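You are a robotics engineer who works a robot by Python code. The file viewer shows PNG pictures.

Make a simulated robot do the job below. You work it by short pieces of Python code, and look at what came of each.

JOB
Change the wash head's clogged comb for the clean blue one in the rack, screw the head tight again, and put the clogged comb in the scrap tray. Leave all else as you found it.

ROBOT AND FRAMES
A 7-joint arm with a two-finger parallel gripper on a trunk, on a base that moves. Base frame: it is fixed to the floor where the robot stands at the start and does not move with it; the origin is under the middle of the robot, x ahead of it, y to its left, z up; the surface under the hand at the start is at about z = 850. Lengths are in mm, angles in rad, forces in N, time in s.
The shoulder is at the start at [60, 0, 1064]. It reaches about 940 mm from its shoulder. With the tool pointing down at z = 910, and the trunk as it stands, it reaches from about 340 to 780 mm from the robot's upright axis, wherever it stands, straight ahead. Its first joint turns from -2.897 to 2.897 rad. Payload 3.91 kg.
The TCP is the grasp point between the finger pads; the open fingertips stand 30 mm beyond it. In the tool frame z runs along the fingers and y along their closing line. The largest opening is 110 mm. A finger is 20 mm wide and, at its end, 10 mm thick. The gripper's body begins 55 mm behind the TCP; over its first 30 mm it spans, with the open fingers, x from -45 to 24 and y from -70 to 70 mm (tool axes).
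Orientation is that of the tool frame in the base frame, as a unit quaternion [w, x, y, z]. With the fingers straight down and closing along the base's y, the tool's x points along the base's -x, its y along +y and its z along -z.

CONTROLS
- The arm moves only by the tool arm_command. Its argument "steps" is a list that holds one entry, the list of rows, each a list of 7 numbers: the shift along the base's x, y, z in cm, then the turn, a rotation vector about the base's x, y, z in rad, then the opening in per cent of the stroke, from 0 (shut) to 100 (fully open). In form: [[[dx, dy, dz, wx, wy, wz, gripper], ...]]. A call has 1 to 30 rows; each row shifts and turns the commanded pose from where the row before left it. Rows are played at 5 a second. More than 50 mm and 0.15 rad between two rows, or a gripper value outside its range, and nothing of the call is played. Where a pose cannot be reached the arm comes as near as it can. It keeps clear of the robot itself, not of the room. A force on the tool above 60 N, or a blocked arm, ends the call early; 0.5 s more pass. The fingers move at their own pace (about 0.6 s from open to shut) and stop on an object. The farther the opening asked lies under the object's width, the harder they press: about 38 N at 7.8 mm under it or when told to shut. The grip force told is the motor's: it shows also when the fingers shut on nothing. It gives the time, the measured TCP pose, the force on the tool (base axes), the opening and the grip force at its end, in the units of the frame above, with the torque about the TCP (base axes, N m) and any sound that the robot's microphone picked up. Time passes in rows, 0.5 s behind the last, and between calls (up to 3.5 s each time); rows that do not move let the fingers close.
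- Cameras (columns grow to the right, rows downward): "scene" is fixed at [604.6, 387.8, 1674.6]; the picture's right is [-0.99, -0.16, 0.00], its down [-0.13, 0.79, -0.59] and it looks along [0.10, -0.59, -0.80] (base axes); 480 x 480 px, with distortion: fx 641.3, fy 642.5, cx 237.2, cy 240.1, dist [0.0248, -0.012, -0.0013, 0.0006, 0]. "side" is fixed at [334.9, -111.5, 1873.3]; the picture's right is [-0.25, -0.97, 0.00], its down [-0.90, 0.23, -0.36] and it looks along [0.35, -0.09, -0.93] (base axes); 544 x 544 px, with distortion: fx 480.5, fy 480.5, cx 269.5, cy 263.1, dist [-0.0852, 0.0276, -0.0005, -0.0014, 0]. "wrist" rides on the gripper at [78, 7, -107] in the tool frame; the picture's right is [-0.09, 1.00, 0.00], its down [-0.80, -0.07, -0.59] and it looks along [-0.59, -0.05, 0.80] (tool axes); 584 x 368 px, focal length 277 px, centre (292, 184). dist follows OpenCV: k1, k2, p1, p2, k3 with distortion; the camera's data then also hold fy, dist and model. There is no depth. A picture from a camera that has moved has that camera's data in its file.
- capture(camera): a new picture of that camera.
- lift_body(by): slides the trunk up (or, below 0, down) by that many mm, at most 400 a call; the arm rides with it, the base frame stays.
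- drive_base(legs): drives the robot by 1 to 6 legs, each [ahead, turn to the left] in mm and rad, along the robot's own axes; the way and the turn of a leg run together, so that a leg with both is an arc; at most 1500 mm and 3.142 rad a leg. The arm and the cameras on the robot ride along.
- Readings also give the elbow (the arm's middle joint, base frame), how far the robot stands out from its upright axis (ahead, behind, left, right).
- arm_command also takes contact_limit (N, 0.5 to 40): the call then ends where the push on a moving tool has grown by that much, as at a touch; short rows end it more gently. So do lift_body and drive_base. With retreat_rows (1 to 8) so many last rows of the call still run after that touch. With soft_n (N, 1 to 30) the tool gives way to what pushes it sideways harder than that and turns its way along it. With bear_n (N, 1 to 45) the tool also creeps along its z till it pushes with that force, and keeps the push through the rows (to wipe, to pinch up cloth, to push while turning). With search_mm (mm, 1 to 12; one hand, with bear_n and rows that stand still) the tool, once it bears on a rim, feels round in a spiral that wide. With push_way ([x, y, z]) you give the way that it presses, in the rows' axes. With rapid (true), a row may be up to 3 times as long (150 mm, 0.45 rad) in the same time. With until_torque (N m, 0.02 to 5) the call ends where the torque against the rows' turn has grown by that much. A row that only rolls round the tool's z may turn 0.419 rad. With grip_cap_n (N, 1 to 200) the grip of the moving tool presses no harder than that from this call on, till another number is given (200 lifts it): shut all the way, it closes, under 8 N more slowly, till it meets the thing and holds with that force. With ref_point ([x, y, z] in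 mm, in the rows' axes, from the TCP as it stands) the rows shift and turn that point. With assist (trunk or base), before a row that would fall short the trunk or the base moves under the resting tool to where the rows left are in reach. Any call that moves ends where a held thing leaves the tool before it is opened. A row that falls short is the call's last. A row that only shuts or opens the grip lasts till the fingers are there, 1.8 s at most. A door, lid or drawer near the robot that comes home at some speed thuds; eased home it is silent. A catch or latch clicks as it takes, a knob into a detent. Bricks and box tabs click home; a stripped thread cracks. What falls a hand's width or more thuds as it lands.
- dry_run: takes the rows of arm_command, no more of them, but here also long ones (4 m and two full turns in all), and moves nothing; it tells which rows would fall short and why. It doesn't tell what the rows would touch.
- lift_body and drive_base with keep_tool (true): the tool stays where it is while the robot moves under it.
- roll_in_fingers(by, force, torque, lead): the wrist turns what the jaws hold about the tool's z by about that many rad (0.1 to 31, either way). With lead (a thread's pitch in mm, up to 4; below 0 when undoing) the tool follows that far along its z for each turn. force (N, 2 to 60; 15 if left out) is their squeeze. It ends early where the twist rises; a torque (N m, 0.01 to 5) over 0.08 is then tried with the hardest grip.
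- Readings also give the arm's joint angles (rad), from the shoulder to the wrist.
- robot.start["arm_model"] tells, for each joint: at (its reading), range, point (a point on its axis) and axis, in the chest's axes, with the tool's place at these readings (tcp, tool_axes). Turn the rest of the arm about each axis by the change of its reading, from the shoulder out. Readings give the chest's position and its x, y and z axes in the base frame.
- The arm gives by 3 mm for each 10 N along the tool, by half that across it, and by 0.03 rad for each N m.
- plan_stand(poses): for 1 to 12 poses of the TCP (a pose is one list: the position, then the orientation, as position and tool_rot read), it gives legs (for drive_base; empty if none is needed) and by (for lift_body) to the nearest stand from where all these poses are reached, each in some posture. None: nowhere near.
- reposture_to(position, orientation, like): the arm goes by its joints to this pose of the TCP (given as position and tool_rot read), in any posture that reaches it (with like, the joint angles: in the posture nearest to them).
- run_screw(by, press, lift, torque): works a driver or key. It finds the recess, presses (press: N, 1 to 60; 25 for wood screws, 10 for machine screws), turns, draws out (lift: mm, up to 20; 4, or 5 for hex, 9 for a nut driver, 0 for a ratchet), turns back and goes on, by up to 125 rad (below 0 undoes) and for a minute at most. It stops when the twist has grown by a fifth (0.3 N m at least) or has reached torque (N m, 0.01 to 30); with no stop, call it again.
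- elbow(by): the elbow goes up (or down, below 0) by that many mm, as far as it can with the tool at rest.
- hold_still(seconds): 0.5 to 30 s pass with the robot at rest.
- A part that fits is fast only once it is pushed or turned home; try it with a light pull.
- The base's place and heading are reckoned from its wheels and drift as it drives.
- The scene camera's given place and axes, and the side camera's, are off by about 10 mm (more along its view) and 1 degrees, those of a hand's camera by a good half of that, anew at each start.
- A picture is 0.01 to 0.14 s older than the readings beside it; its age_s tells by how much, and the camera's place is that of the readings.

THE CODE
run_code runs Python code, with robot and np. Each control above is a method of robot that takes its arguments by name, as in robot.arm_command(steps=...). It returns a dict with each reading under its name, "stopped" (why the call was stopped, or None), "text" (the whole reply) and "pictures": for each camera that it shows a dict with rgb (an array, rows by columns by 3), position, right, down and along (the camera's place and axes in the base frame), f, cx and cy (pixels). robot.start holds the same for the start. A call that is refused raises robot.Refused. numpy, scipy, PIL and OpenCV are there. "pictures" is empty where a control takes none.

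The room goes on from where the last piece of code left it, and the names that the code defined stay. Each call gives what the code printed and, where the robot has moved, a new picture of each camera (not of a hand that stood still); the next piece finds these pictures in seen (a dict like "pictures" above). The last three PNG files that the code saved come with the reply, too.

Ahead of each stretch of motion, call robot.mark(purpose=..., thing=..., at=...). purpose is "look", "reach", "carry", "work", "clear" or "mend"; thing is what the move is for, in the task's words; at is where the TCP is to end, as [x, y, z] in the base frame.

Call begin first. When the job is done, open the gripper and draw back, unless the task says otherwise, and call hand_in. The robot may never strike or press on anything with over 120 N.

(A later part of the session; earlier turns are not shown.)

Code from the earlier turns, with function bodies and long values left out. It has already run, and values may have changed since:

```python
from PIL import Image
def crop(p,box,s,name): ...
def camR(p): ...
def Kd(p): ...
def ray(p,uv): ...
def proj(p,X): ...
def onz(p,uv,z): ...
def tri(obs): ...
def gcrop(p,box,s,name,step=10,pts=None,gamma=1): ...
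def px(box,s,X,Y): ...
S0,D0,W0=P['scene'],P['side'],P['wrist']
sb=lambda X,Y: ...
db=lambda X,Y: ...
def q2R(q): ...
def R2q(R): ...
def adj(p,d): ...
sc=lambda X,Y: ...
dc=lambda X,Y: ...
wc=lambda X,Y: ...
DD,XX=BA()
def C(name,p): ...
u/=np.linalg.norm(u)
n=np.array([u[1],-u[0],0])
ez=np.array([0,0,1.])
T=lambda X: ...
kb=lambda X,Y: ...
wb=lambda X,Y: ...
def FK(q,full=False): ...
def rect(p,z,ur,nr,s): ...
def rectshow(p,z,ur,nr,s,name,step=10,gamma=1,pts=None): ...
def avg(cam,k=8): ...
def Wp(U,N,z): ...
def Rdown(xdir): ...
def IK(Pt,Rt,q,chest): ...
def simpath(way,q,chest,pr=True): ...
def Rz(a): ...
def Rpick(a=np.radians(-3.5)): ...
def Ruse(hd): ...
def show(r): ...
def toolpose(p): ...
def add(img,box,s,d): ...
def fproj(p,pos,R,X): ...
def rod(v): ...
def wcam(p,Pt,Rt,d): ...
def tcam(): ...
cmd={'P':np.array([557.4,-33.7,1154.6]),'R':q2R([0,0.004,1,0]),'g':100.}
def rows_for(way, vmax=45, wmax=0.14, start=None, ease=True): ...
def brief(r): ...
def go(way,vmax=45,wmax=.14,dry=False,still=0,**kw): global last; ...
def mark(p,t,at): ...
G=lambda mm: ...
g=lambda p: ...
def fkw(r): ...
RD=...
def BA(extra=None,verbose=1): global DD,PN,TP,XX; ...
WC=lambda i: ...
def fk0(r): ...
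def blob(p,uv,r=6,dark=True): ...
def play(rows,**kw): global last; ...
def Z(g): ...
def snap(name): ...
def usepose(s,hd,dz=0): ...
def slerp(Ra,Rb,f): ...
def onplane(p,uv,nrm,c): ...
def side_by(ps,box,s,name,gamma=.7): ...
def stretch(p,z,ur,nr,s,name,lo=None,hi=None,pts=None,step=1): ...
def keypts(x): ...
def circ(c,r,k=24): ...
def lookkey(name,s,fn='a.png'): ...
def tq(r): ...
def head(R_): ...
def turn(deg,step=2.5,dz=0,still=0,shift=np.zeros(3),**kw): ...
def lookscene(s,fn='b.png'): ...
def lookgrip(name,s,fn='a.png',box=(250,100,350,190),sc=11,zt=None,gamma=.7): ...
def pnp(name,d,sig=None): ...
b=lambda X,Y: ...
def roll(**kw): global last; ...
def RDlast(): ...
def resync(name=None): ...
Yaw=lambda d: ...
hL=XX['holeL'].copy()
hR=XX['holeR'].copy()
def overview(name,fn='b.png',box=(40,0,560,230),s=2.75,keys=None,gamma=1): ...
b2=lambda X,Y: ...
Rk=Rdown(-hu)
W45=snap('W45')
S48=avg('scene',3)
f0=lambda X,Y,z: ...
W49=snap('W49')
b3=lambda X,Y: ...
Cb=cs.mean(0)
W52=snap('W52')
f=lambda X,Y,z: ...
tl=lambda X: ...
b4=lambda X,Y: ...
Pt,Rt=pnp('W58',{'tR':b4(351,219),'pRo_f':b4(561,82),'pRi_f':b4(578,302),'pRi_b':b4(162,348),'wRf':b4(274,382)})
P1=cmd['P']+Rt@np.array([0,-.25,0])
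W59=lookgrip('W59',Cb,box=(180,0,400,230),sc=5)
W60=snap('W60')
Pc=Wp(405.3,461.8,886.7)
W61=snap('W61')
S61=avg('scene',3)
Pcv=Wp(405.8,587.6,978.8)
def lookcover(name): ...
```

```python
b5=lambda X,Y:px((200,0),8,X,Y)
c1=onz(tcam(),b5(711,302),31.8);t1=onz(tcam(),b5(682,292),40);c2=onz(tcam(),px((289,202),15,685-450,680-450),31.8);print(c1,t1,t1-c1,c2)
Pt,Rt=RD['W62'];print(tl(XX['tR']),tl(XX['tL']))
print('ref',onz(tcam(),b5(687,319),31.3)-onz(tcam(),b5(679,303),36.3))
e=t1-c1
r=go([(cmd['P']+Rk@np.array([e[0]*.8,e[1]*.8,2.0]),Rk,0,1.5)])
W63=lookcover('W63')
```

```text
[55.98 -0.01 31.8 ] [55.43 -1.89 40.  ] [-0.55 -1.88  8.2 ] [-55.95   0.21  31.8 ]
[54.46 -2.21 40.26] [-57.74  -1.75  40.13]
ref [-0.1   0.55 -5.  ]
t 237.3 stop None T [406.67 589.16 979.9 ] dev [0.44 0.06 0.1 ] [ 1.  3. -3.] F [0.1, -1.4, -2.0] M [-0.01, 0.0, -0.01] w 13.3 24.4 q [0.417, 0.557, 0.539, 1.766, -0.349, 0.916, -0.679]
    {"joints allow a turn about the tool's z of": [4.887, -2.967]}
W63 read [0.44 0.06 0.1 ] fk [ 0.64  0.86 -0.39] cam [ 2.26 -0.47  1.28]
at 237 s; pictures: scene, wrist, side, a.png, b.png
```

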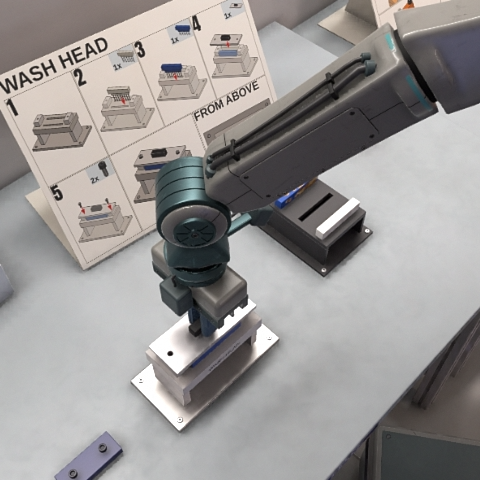

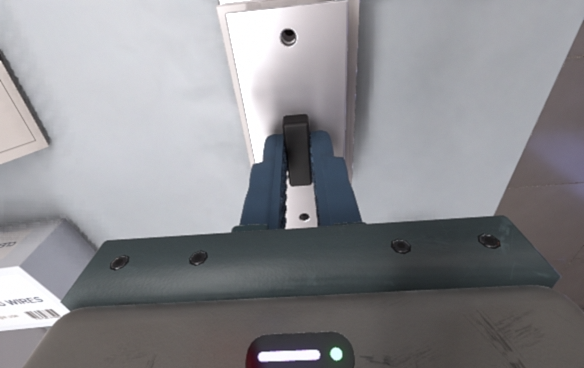

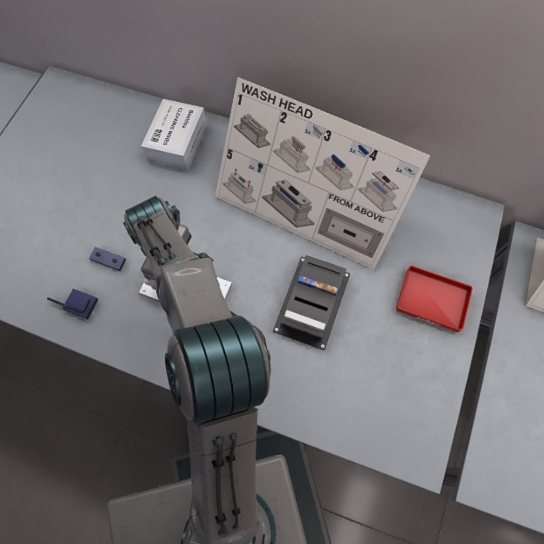

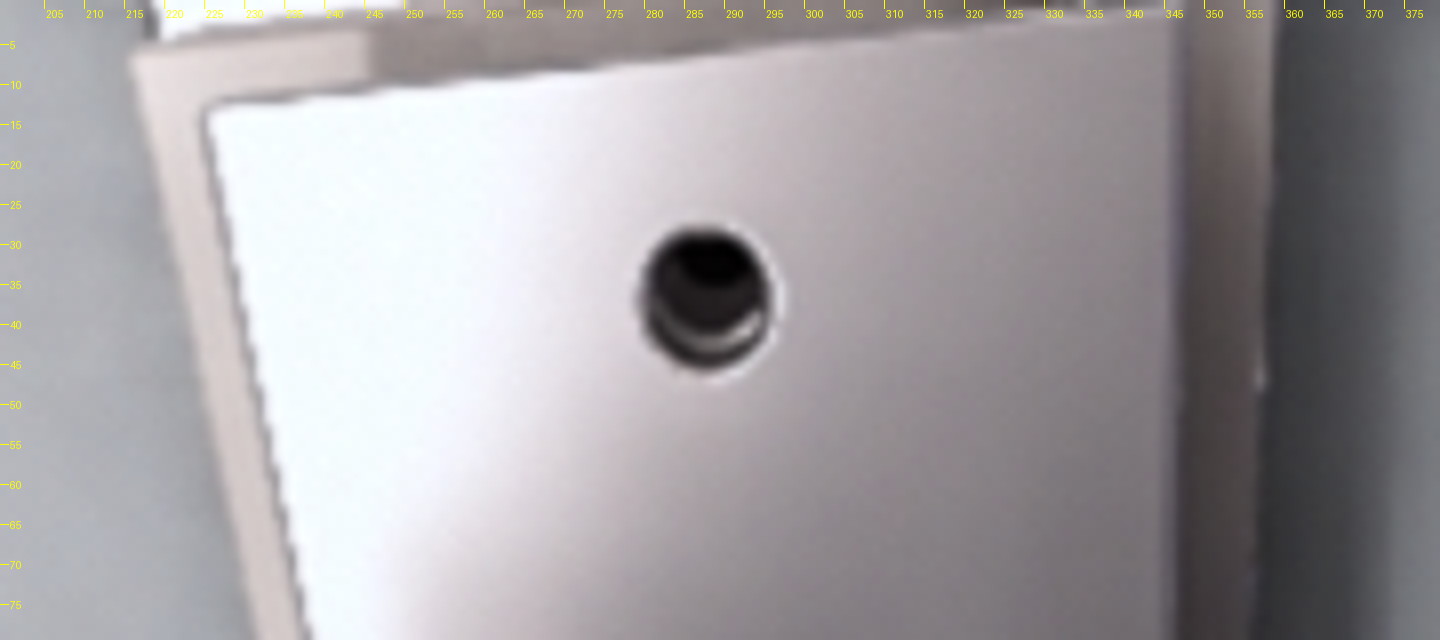

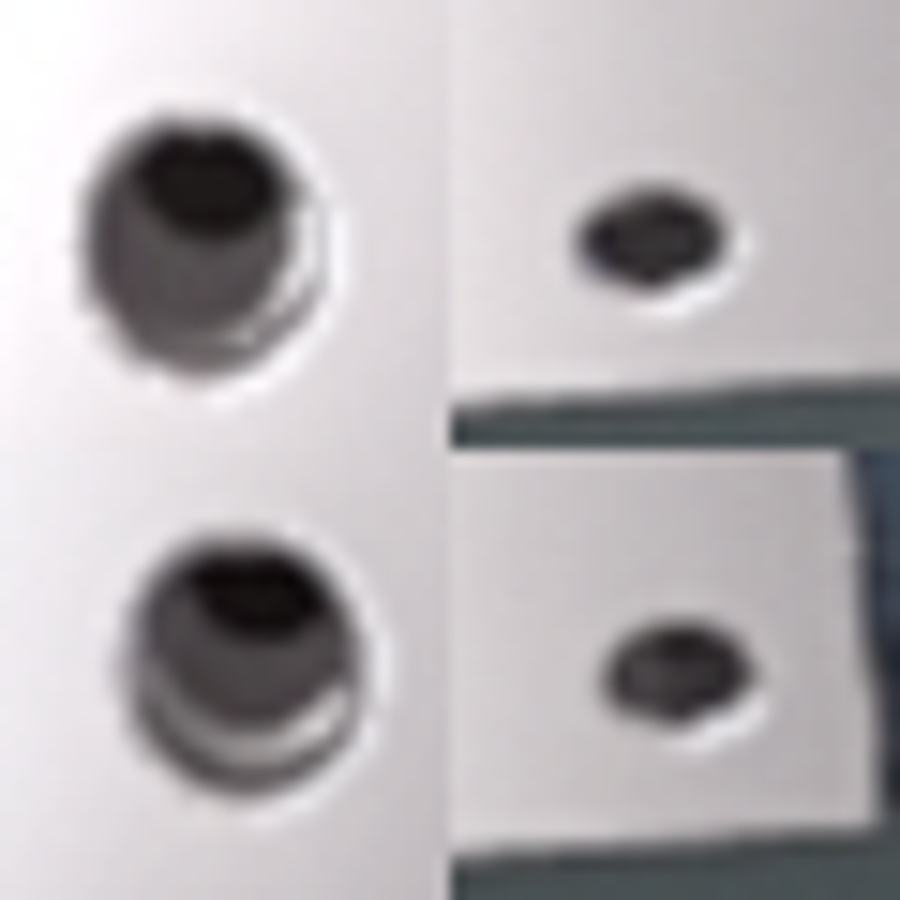

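```python
t1=onz(tcam(),b5(709,277),38);e=t1-c1;print(e)
r=go([(cmd['P']+Rk@np.array([e[0]*.6,e[1]*.5,.6]),Rk,0,1),(cmd['P']+Rk@np.array([e[0]*.6,e[1]*.5,1.8]),Rk,0,1)],still=2)
W64=lookcover('W64')
S64=avg('scene',4);side_by([S0,S64],(140,335,190,385),14,'c.png',gamma=1.5)
```

```text
[ 0.38 -0.14  6.2 ]
t 238.3 stop None T [405.53 589.98 977.9 ] dev [-0.47  0.8  -0.1 ] [ 0.  0. -3.] F [1.1, -0.5, -1.0] M [0.01, -0.01, 0.0] w 13.3 24.4 q [0.415, 0.559, 0.539, 1.768, -0.351, 0.913, -0.679]
    {'mean force': [-0.02, -0.21, -0.83], "joints allow a turn about the tool's z of": [4.887, -2.967]}
W64 read [-0.47  0.8  -0.1 ] fk [ 1.59 -0.02 -0.09] cam [0.01 0.71 0.55]
at 238 s; pictures: scene, wrist, side, a.png, b.png, c.png
```

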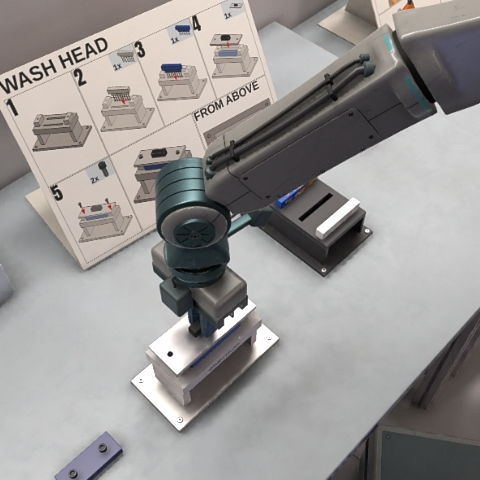

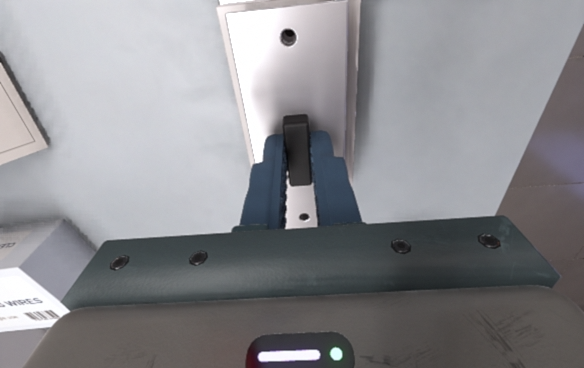

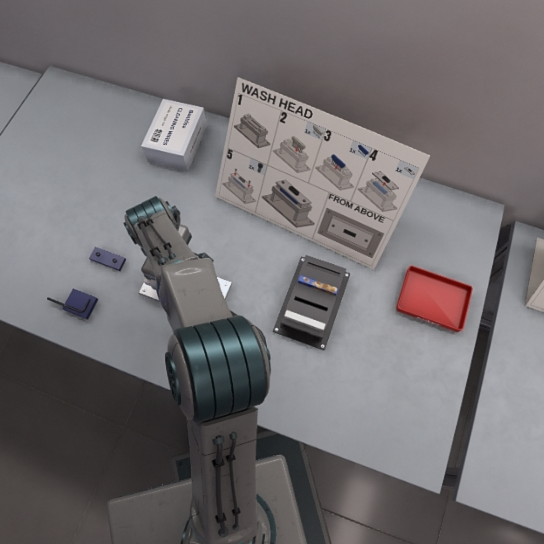

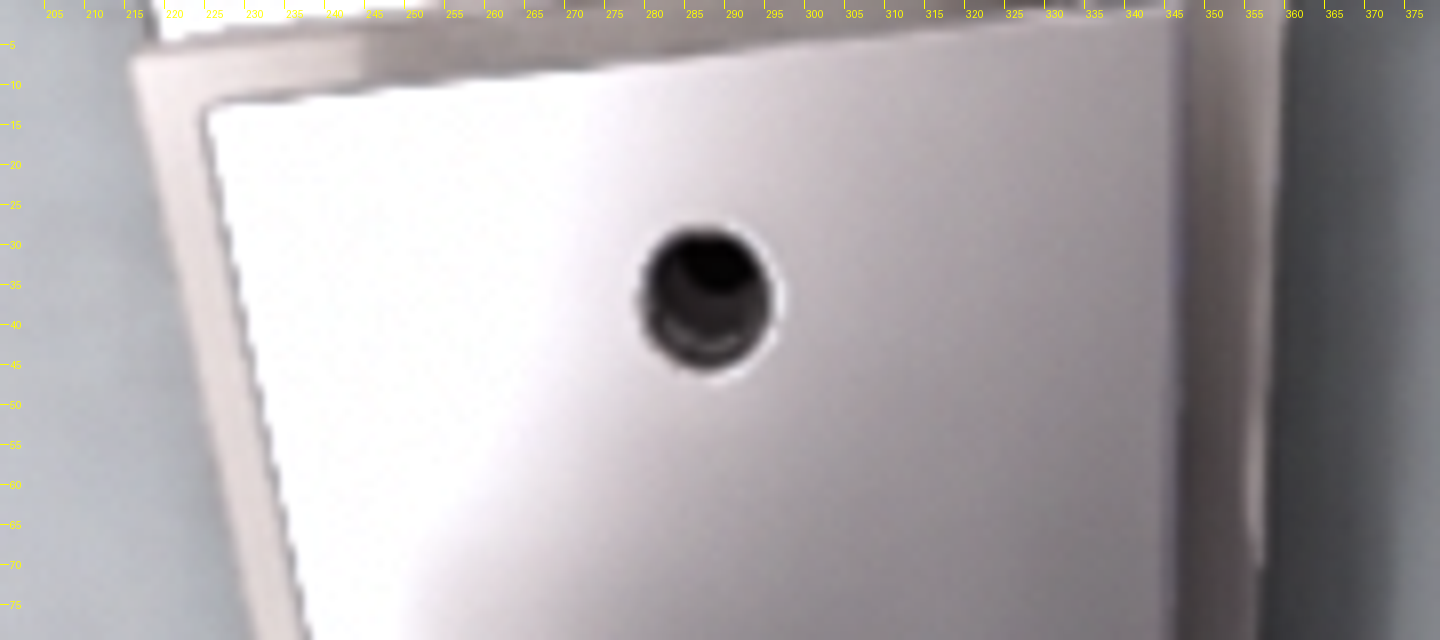

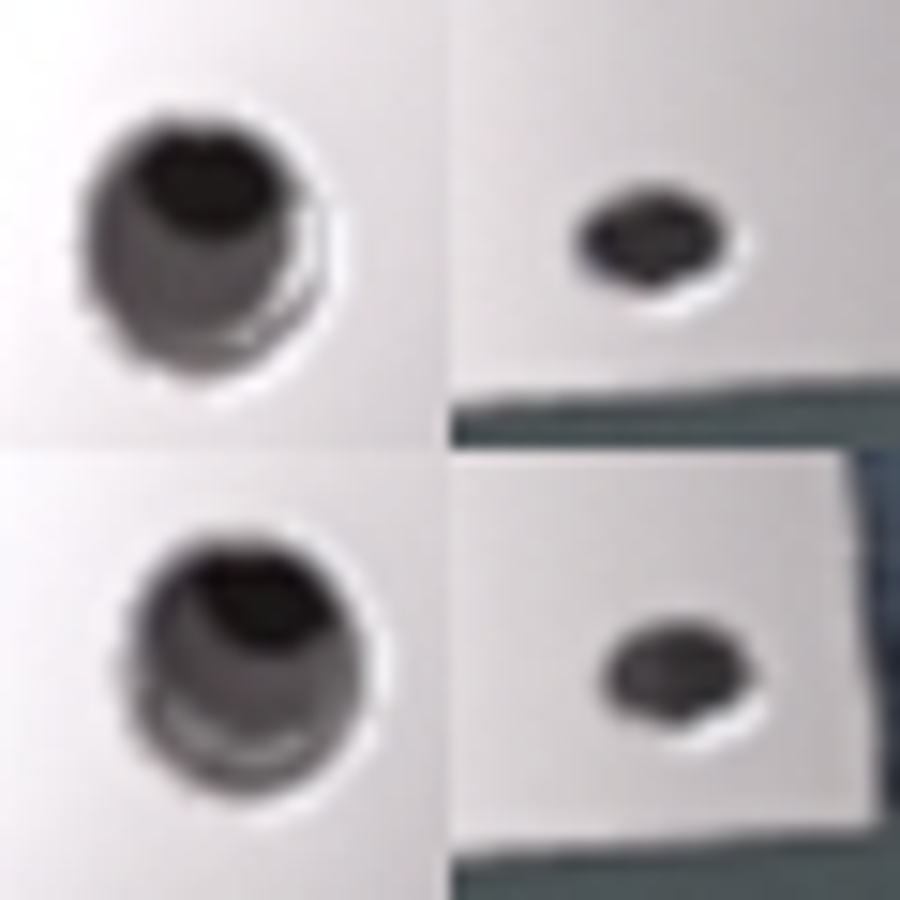

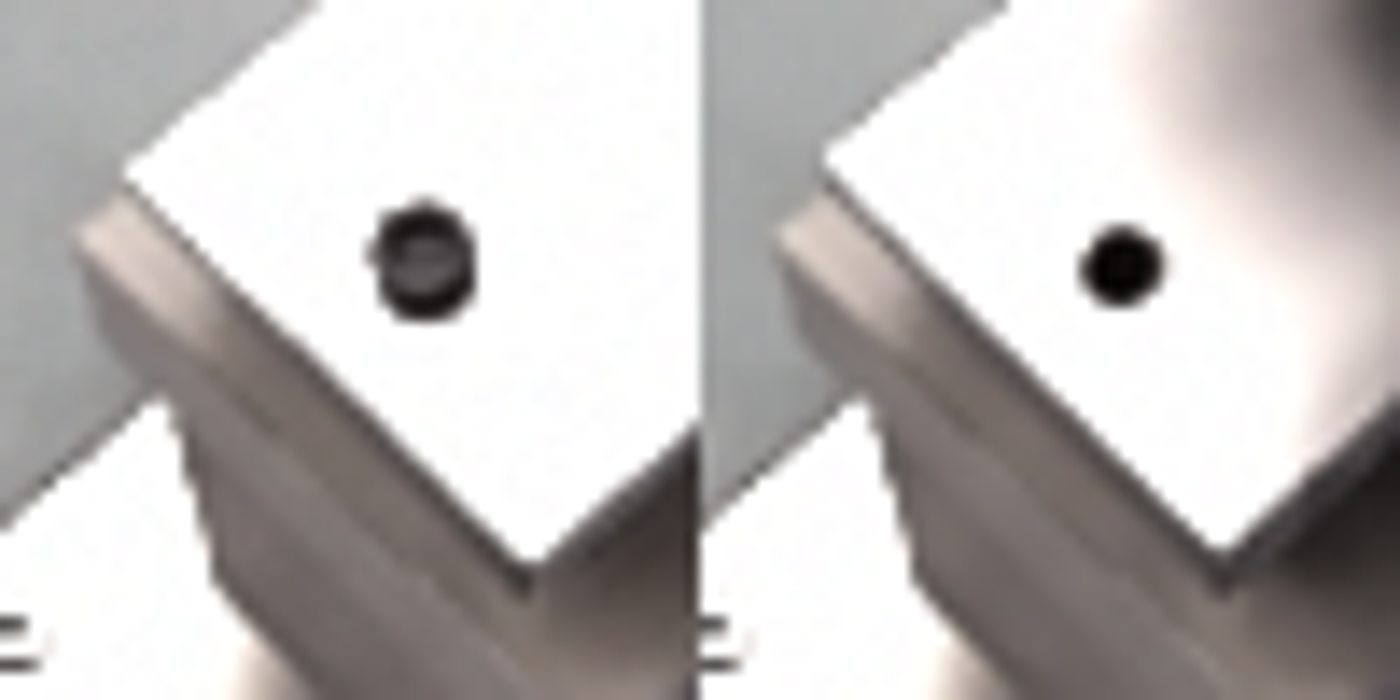

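```python
r=go([(cmd['P']+Rk@np.array([.15,.25,1.8]),Rk,0,1)],still=2)
W65=lookcover('W65')
S65=avg('scene',4);side_by([S0,S65],(140,335,190,385),14,'c.png',gamma=1.5)
```

```text
t 239.2 stop None T [405.56 589.84 977.5 ] dev [-0.3   0.91  1.3 ] [ 0.  0. -3.] F [0.6, -0.5, 4.1] M [0.0, 0.01, 0.03] w 13.3 24.7 q [0.415, 0.559, 0.538, 1.77, -0.353, 0.909, -0.677]
    {'mean force': [1.69, -0.07, 5.15], "joints allow a turn about the tool's z of": [4.887, -2.967]}
W65 read [-0.3   0.91  1.3 ] fk [1.41 0.53 1.04] cam [0.19 0.8  1.94]
at 239 s; pictures: scene, wrist, side, a.png, b.png, c.png
```

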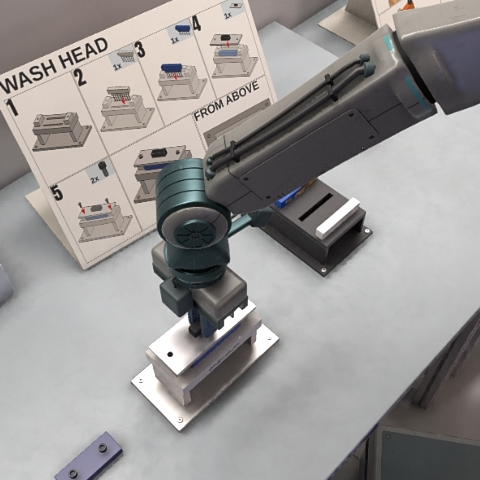

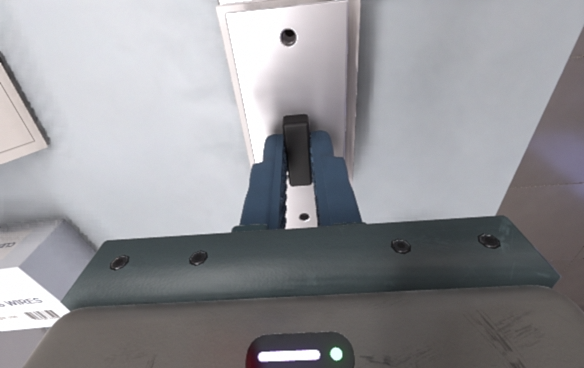

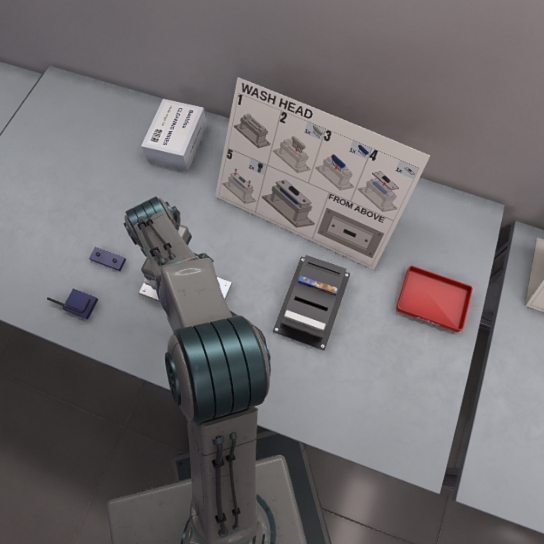

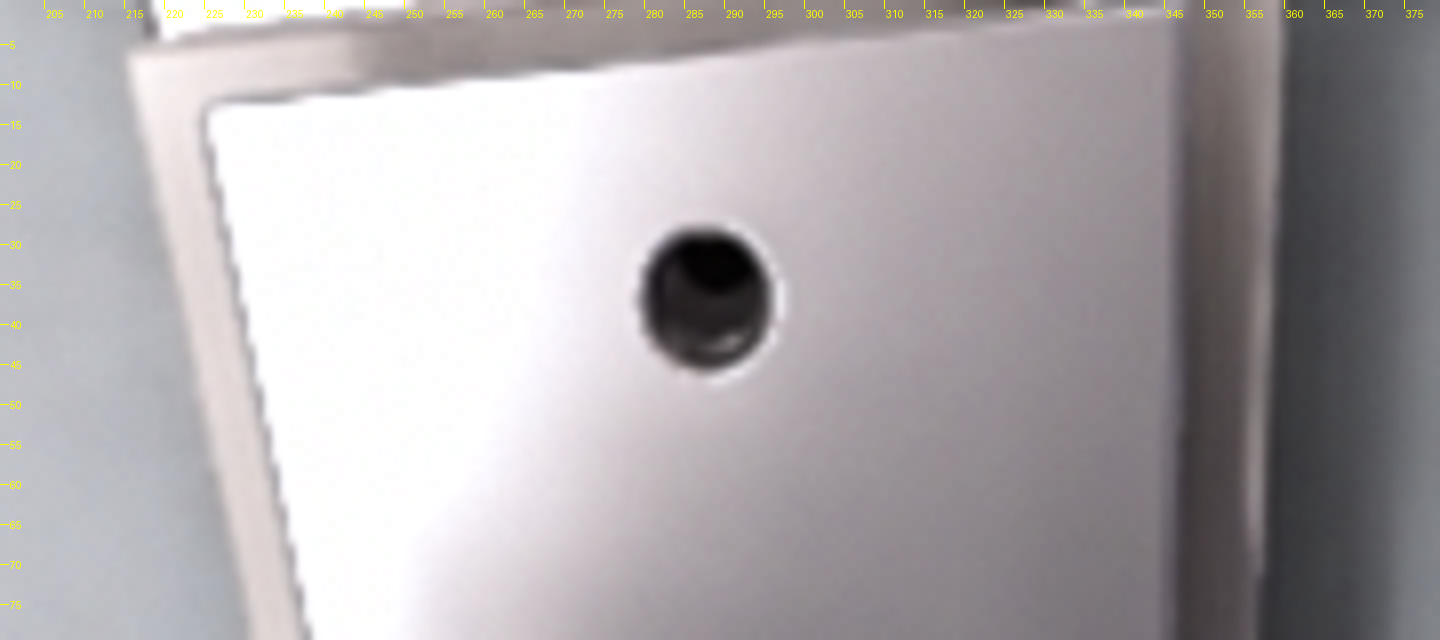

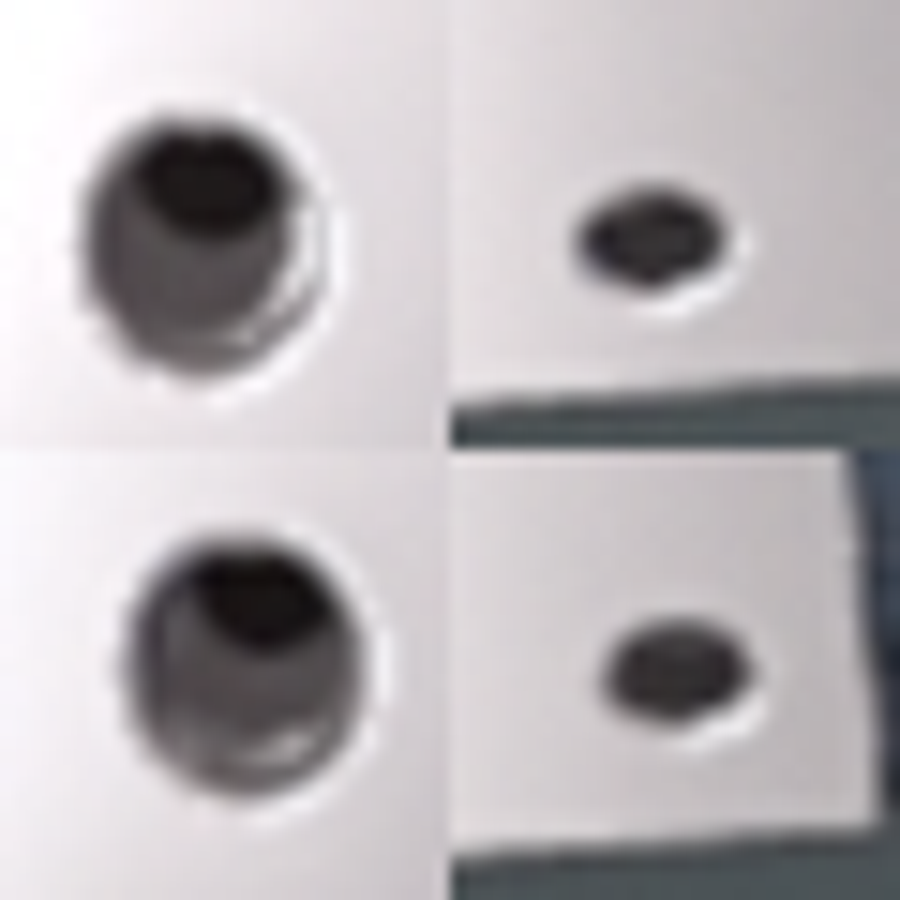

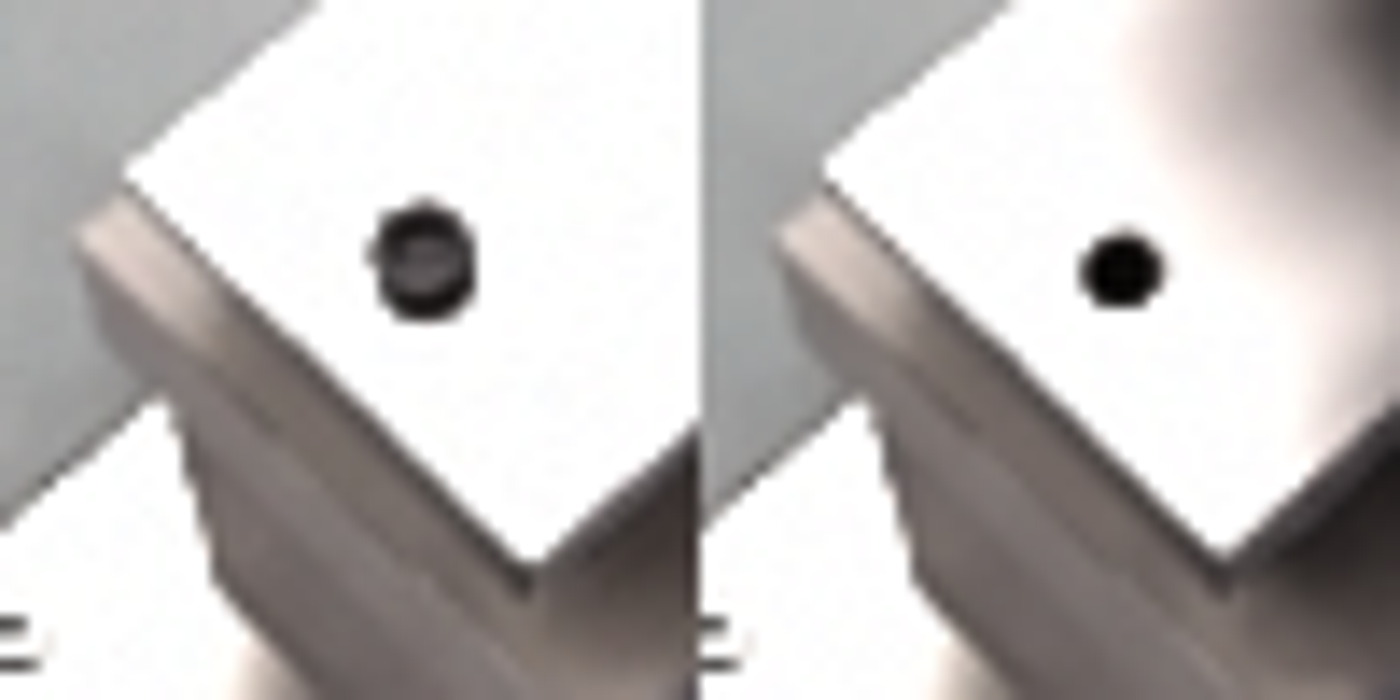

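```python
mark('clear','cover',cmd['P']+20*ez)
r=play([[0,0,.08,0,0,0,G(22)],Z(G(22))])
hRs=hR.copy();hRs[2]=868.8;hLs=hL.copy();hLs[2]=868.8
mark('reach','first screw in the holder',hRs+25*ez)
r=go([(cmd['P']+22*ez,Rk,G(22),12),(Wp(470,590,1008),Rk,G(20)),(Wp(545,590,990),Rk,G(17)),(hRs+65*ez-6*u,Rk,G(17)),(hRs+36*ez-.5*n,Rk,G(17),18)],vmax=40)
W66=lookgrip('W66',hRs)
overview('W66',keys=['holeL','holeR','hBLt','hFLt','kBRt','kBLt','kFRt'],gamma=.7)
S66=avg('scene',4);side_by([S0,S66],(140,275,265,385),5.5,'c.png',gamma=1.5)
```

```text
t 240.4 stop None T [405.7  589.86 977.4 ] dev [-0.16  0.94  0.4 ] [ 0.  0. -3.] F [0.2, 0.5, 0.2] M [0.01, 0.0, -0.01] w 22.0 0.1 q [0.415, 0.559, 0.538, 1.768, -0.351, 0.911, -0.677]
    {"joints allow a turn about the tool's z of": [4.887, -2.967]}
t 242.9 stop None T [586.18 591.75 904.  ] dev [ 1.59  2.25 -0.8 ] [-2.  4. -3.] F [-0.4, 0.0, 0.4] M [0.01, -0.05, 0.02] w 16.2 0.1 q [0.037, 0.934, 0.459, 1.286, -0.431, 1.023, -0.464]
    {"joints allow a turn about the tool's z of": [4.189, -2.793]}
W66 read [ 1.59  2.25 -0.8 ] fk [ 0.64  1.97 -1.22] cam [1.33 1.4  0.51]
target in tool [ 1.03  1.54 34.99] px [300.17 141.44]
at 243 s; pictures: scene, wrist, side, a.png, b.png, c.png
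```

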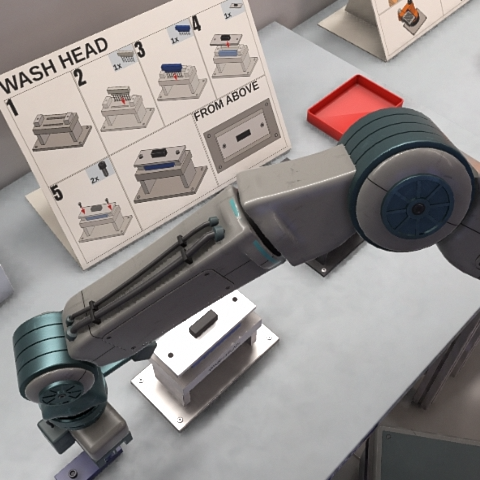

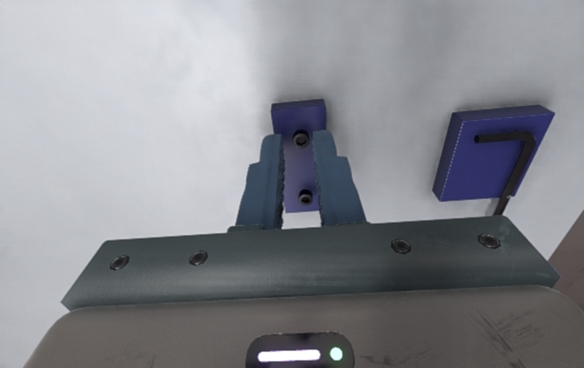

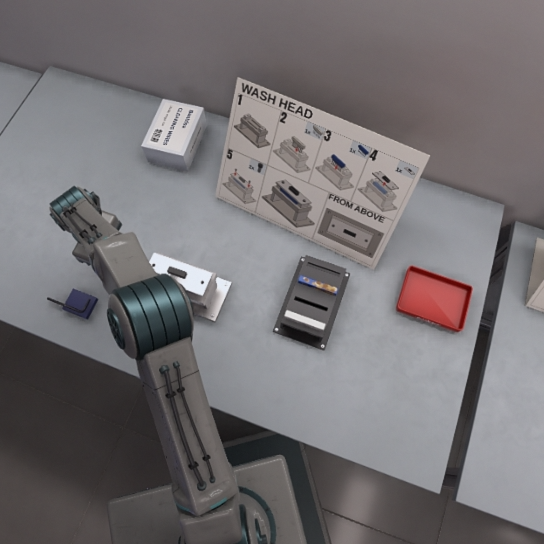

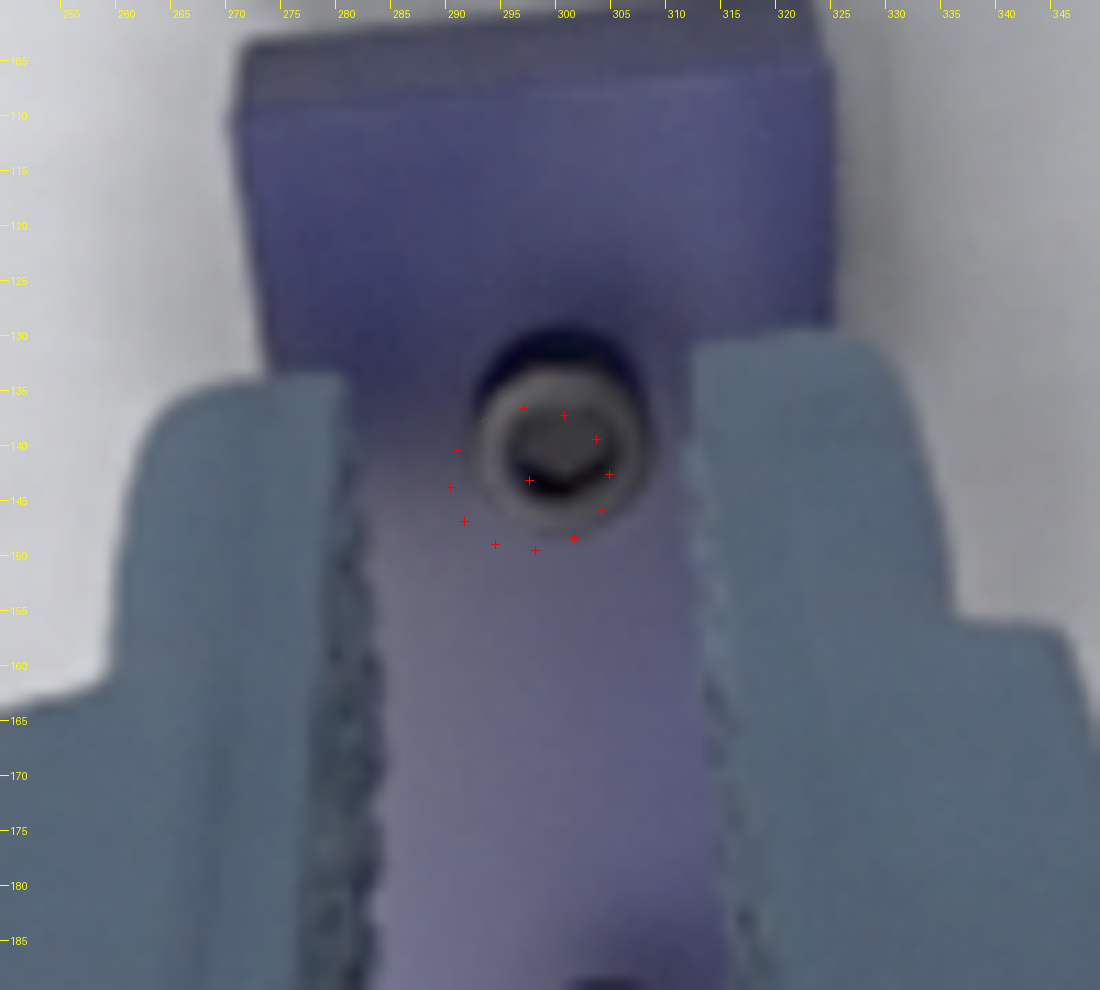

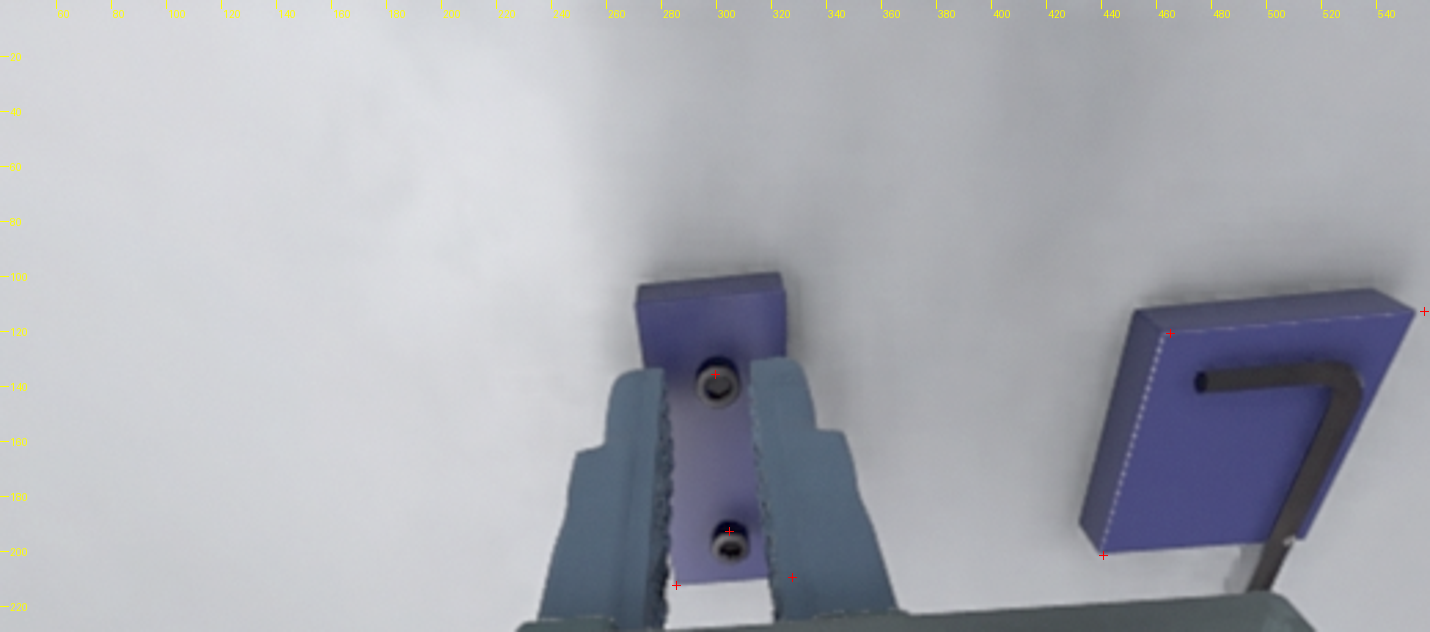

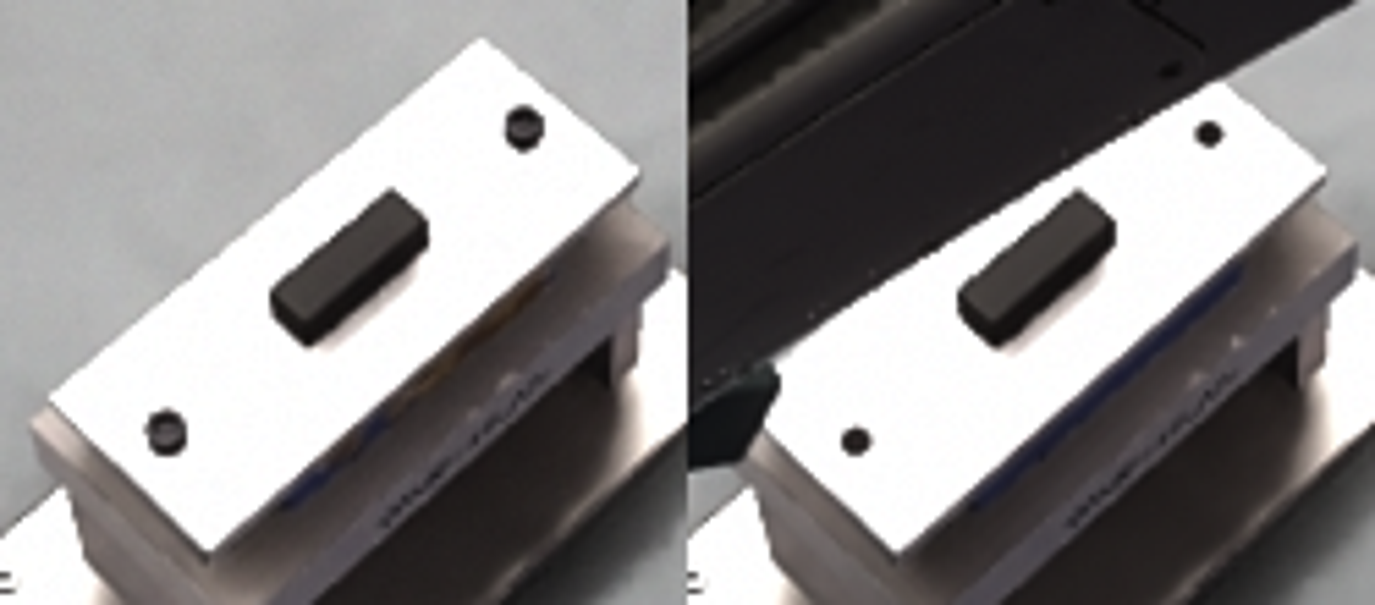

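```python
Pt,Rt=pnp('W66',{'kBLt':b2(1102,552),'kBRt':b2(1165,333),'kFRt':b2(1416,313),'hBLt':b2(676,584),tuple(hR-17.3*u+15.5*n):b(226,115),tuple(hR-17.3*u-15.5*n):b(835,63)})
w=wcam(W66,Pt,Rt,DD['wrist'])
for z in(867,868,869,870):print(z,T(onz(w,b(563,452),z)-hR),T(onz(w,b2(731,549),z)-hL))
print(tl(hR))
side_by([S0,S61],(60,435,115,480),13,'a.png',gamma=.8)
Sc=C('scene',S61)
gcrop(W66,(280,175,330,220),16,'b.png',5,gamma=.7)
```

```text
pnp [-0.45  0.04  1.52] [0.18 0.94 1.87] res [-0.7  0.4  0.4  0.1  0.2 -0.6  0.1 -0.2  0.6  0.3 -0.7  0. ]
867 [ 0.74 -0.29  5.7 ] [ 2.01 -0.13  5.54]
868 [ 0.22 -0.3   6.7 ] [ 1.18 -0.15  6.54]
869 [-0.3  -0.32  7.7 ] [ 0.35 -0.16  7.54]
870 [-0.82 -0.33  8.7 ] [-0.48 -0.17  8.54]
[ 0.53  1.53 44.01]
at 243 s; pictures: a.png, b.png
```

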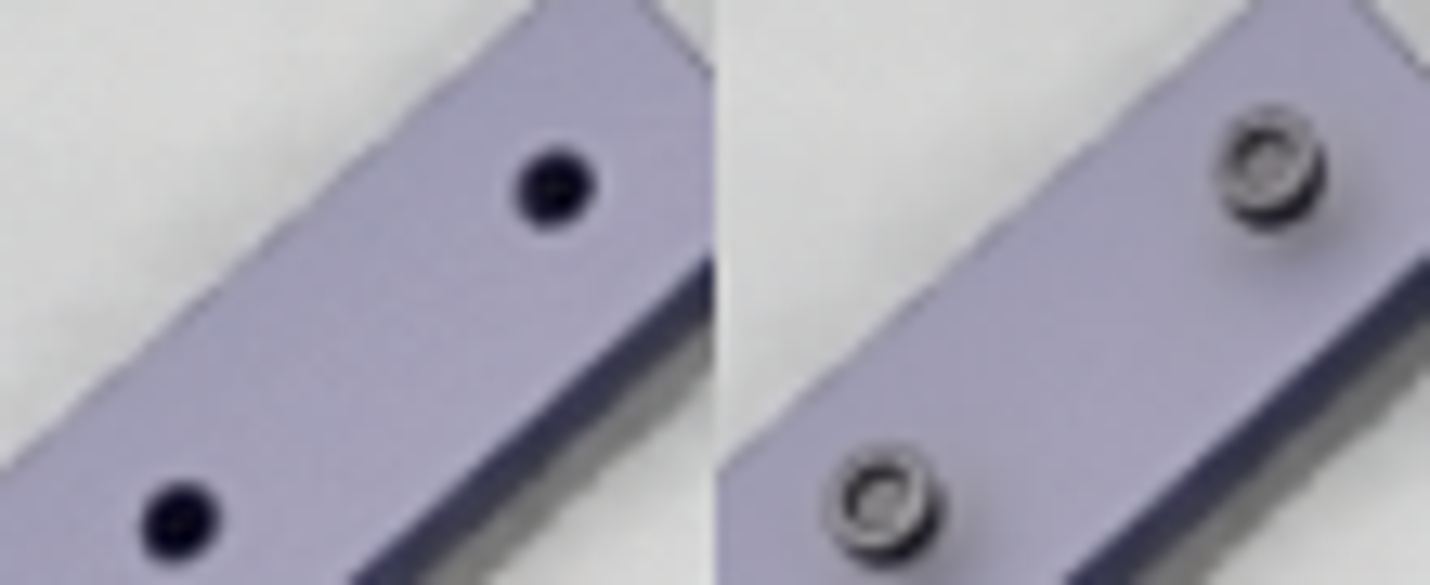

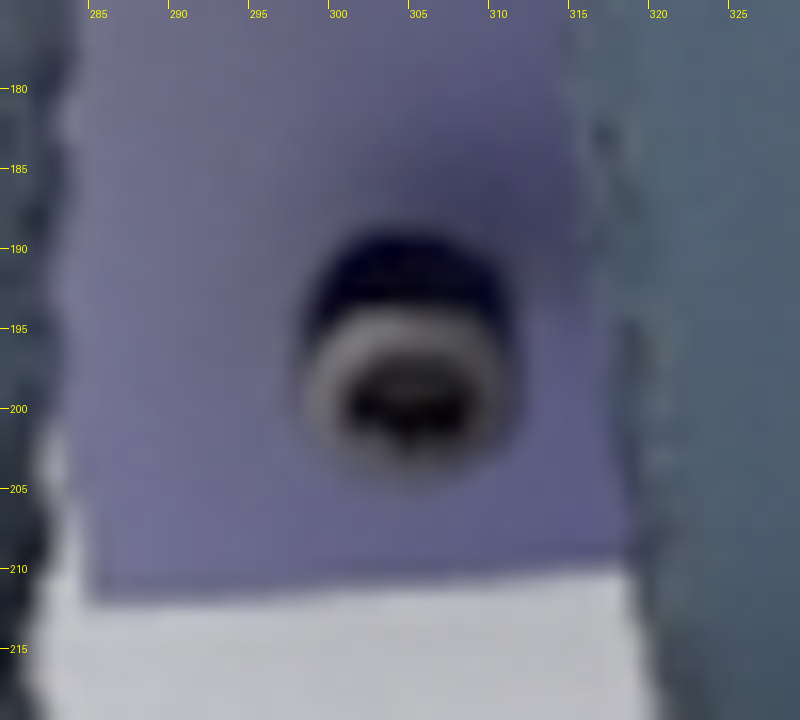

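```python
e=tl(onz(w,b(563,452),868.7));print(e)
r=go([(cmd['P']+Rt@np.array([e[0]*.8,e[1]*.7,e[2]-25.9]),Rk,G(14),5)])
W67=lookgrip('W67',hRs,zt=25.9)
```

```text
[ 0.7   1.86 36.61]
t 244.4 stop None T [584.67 588.78 894.6 ] dev [0.67 0.6  0.51] [-2.  4. -3.] F [0.7, 0.1, -0.4] M [0.0, 0.01, -0.01] w 13.1 0.1 q [0.035, 0.941, 0.454, 1.299, -0.435, 1.002, -0.459]
    {"joints allow a turn about the tool's z of": [4.189, -2.793]}
W67 read [0.67 0.6  0.51] fk [0.54 1.58 0.83] cam [1.21 0.52 1.36]
target in tool [-0.06 -0.79 25.96] px [296.55 151.17]
at 244 s; pictures: scene, wrist, side, a.png
```

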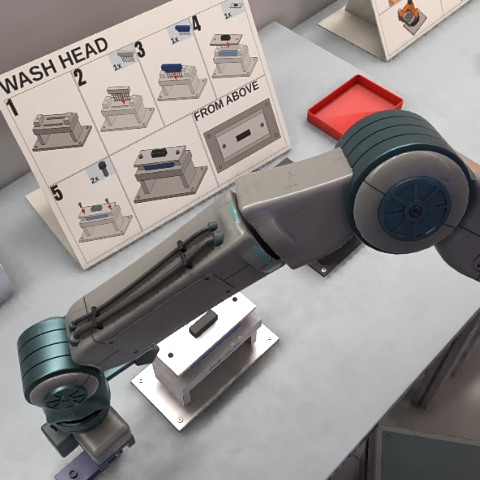

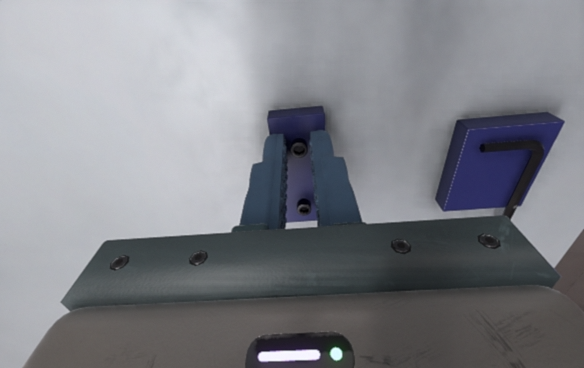

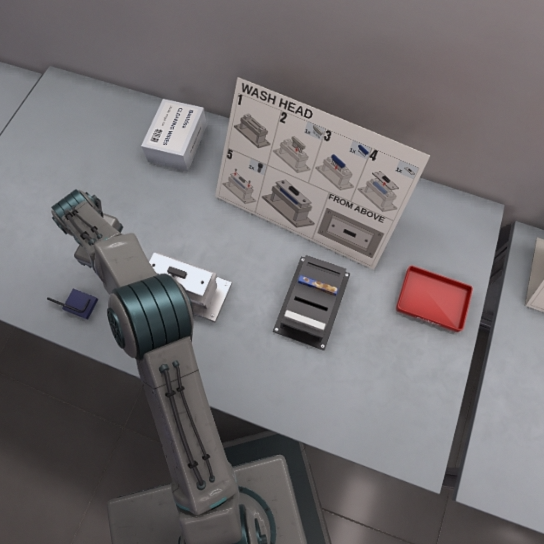

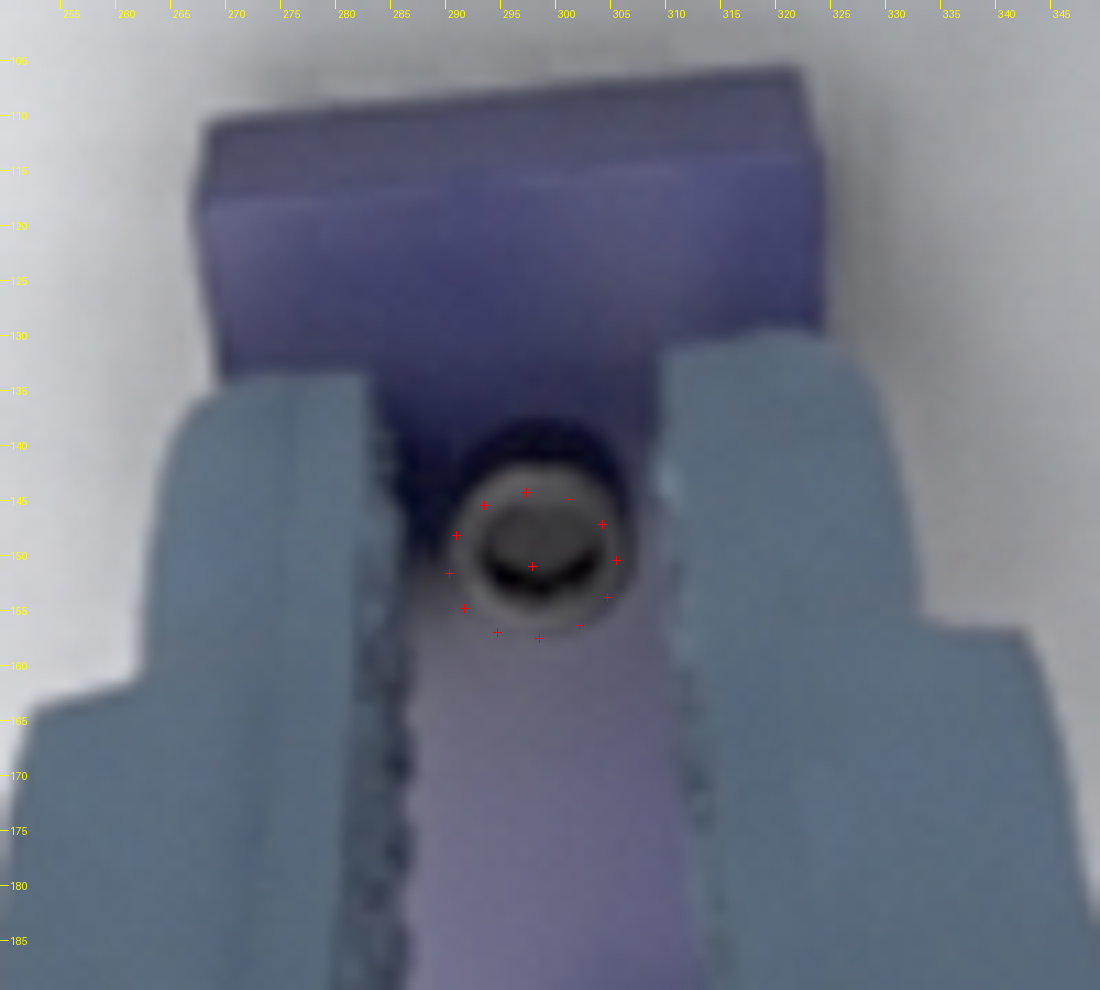

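```python
d=Rk@np.array([.2,.2,.4])
r=play(rows_for([(cmd['P']+d,cmd['R'],cmd['g'])])+[Z(0)],grip_cap_n=22)
W68=lookgrip('W68',hRs,'c.png',zt=25.9)
cL=Wp(462.5,589.4,947.2);cR_=Wp(350.3,589.0,947.2)
mark('carry','first screw into the left hole',cL+34*ez)
r=go([(cmd['P']+15*ez,Rk,0,7),(Wp(575,590,960),Rk,0),(Wp(535,590,1008),Rk,0),(cL+62*ez+14*u,Rk,0),(cL+49*ez-1*n,Rk,0,10)],vmax=32)
W69=lookgrip('W69',cL,zt=26)
overview('W69',keys=['covFL','covFR','covBR','covBL','bFL','bBL','knFL','knBL'])
```

```text
t 245.1 stop None T [584.87 588.88 894.2 ] dev [1.06 0.91 0.51] [ 1.  3. -3.] F [0.1, 0.4, 2.7] M [0.01, 0.01, 0.0] w 8.9 21.2 q [0.033, 0.942, 0.454, 1.297, -0.435, 1.0, -0.459]
    {"joints allow a turn about the tool's z of": [4.189, -2.793]}
W68 read [1.06 0.91 0.51] fk [2.26 1.53 1.2 ] cam [1.56 0.94 1.39]
target in tool [ 0.85 -0.85 25.75] px [296.3  149.95]
t 247.7 stop None T [463.87 588.39 995.6 ] dev [ 1.37 -0.01 -0.6 ] [ 1.  3. -3.] F [0.7, -0.1, 0.2] M [0.0, 0.01, 0.03] w 8.9 21.4 q [0.297, 0.613, 0.532, 1.618, -0.353, 1.011, -0.606]
    {"joints allow a turn about the tool's z of": [4.712, -2.967]}
W69 read [ 1.37 -0.01 -0.6 ] fk [ 1.84  0.43 -1.72] cam [ 2.02 -0.98  0.08]
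target in tool [ 1.52 -0.9  47.84] px [295.66 131.21]
at 248 s; pictures: scene, wrist, side, c.png, a.png, b.png
```

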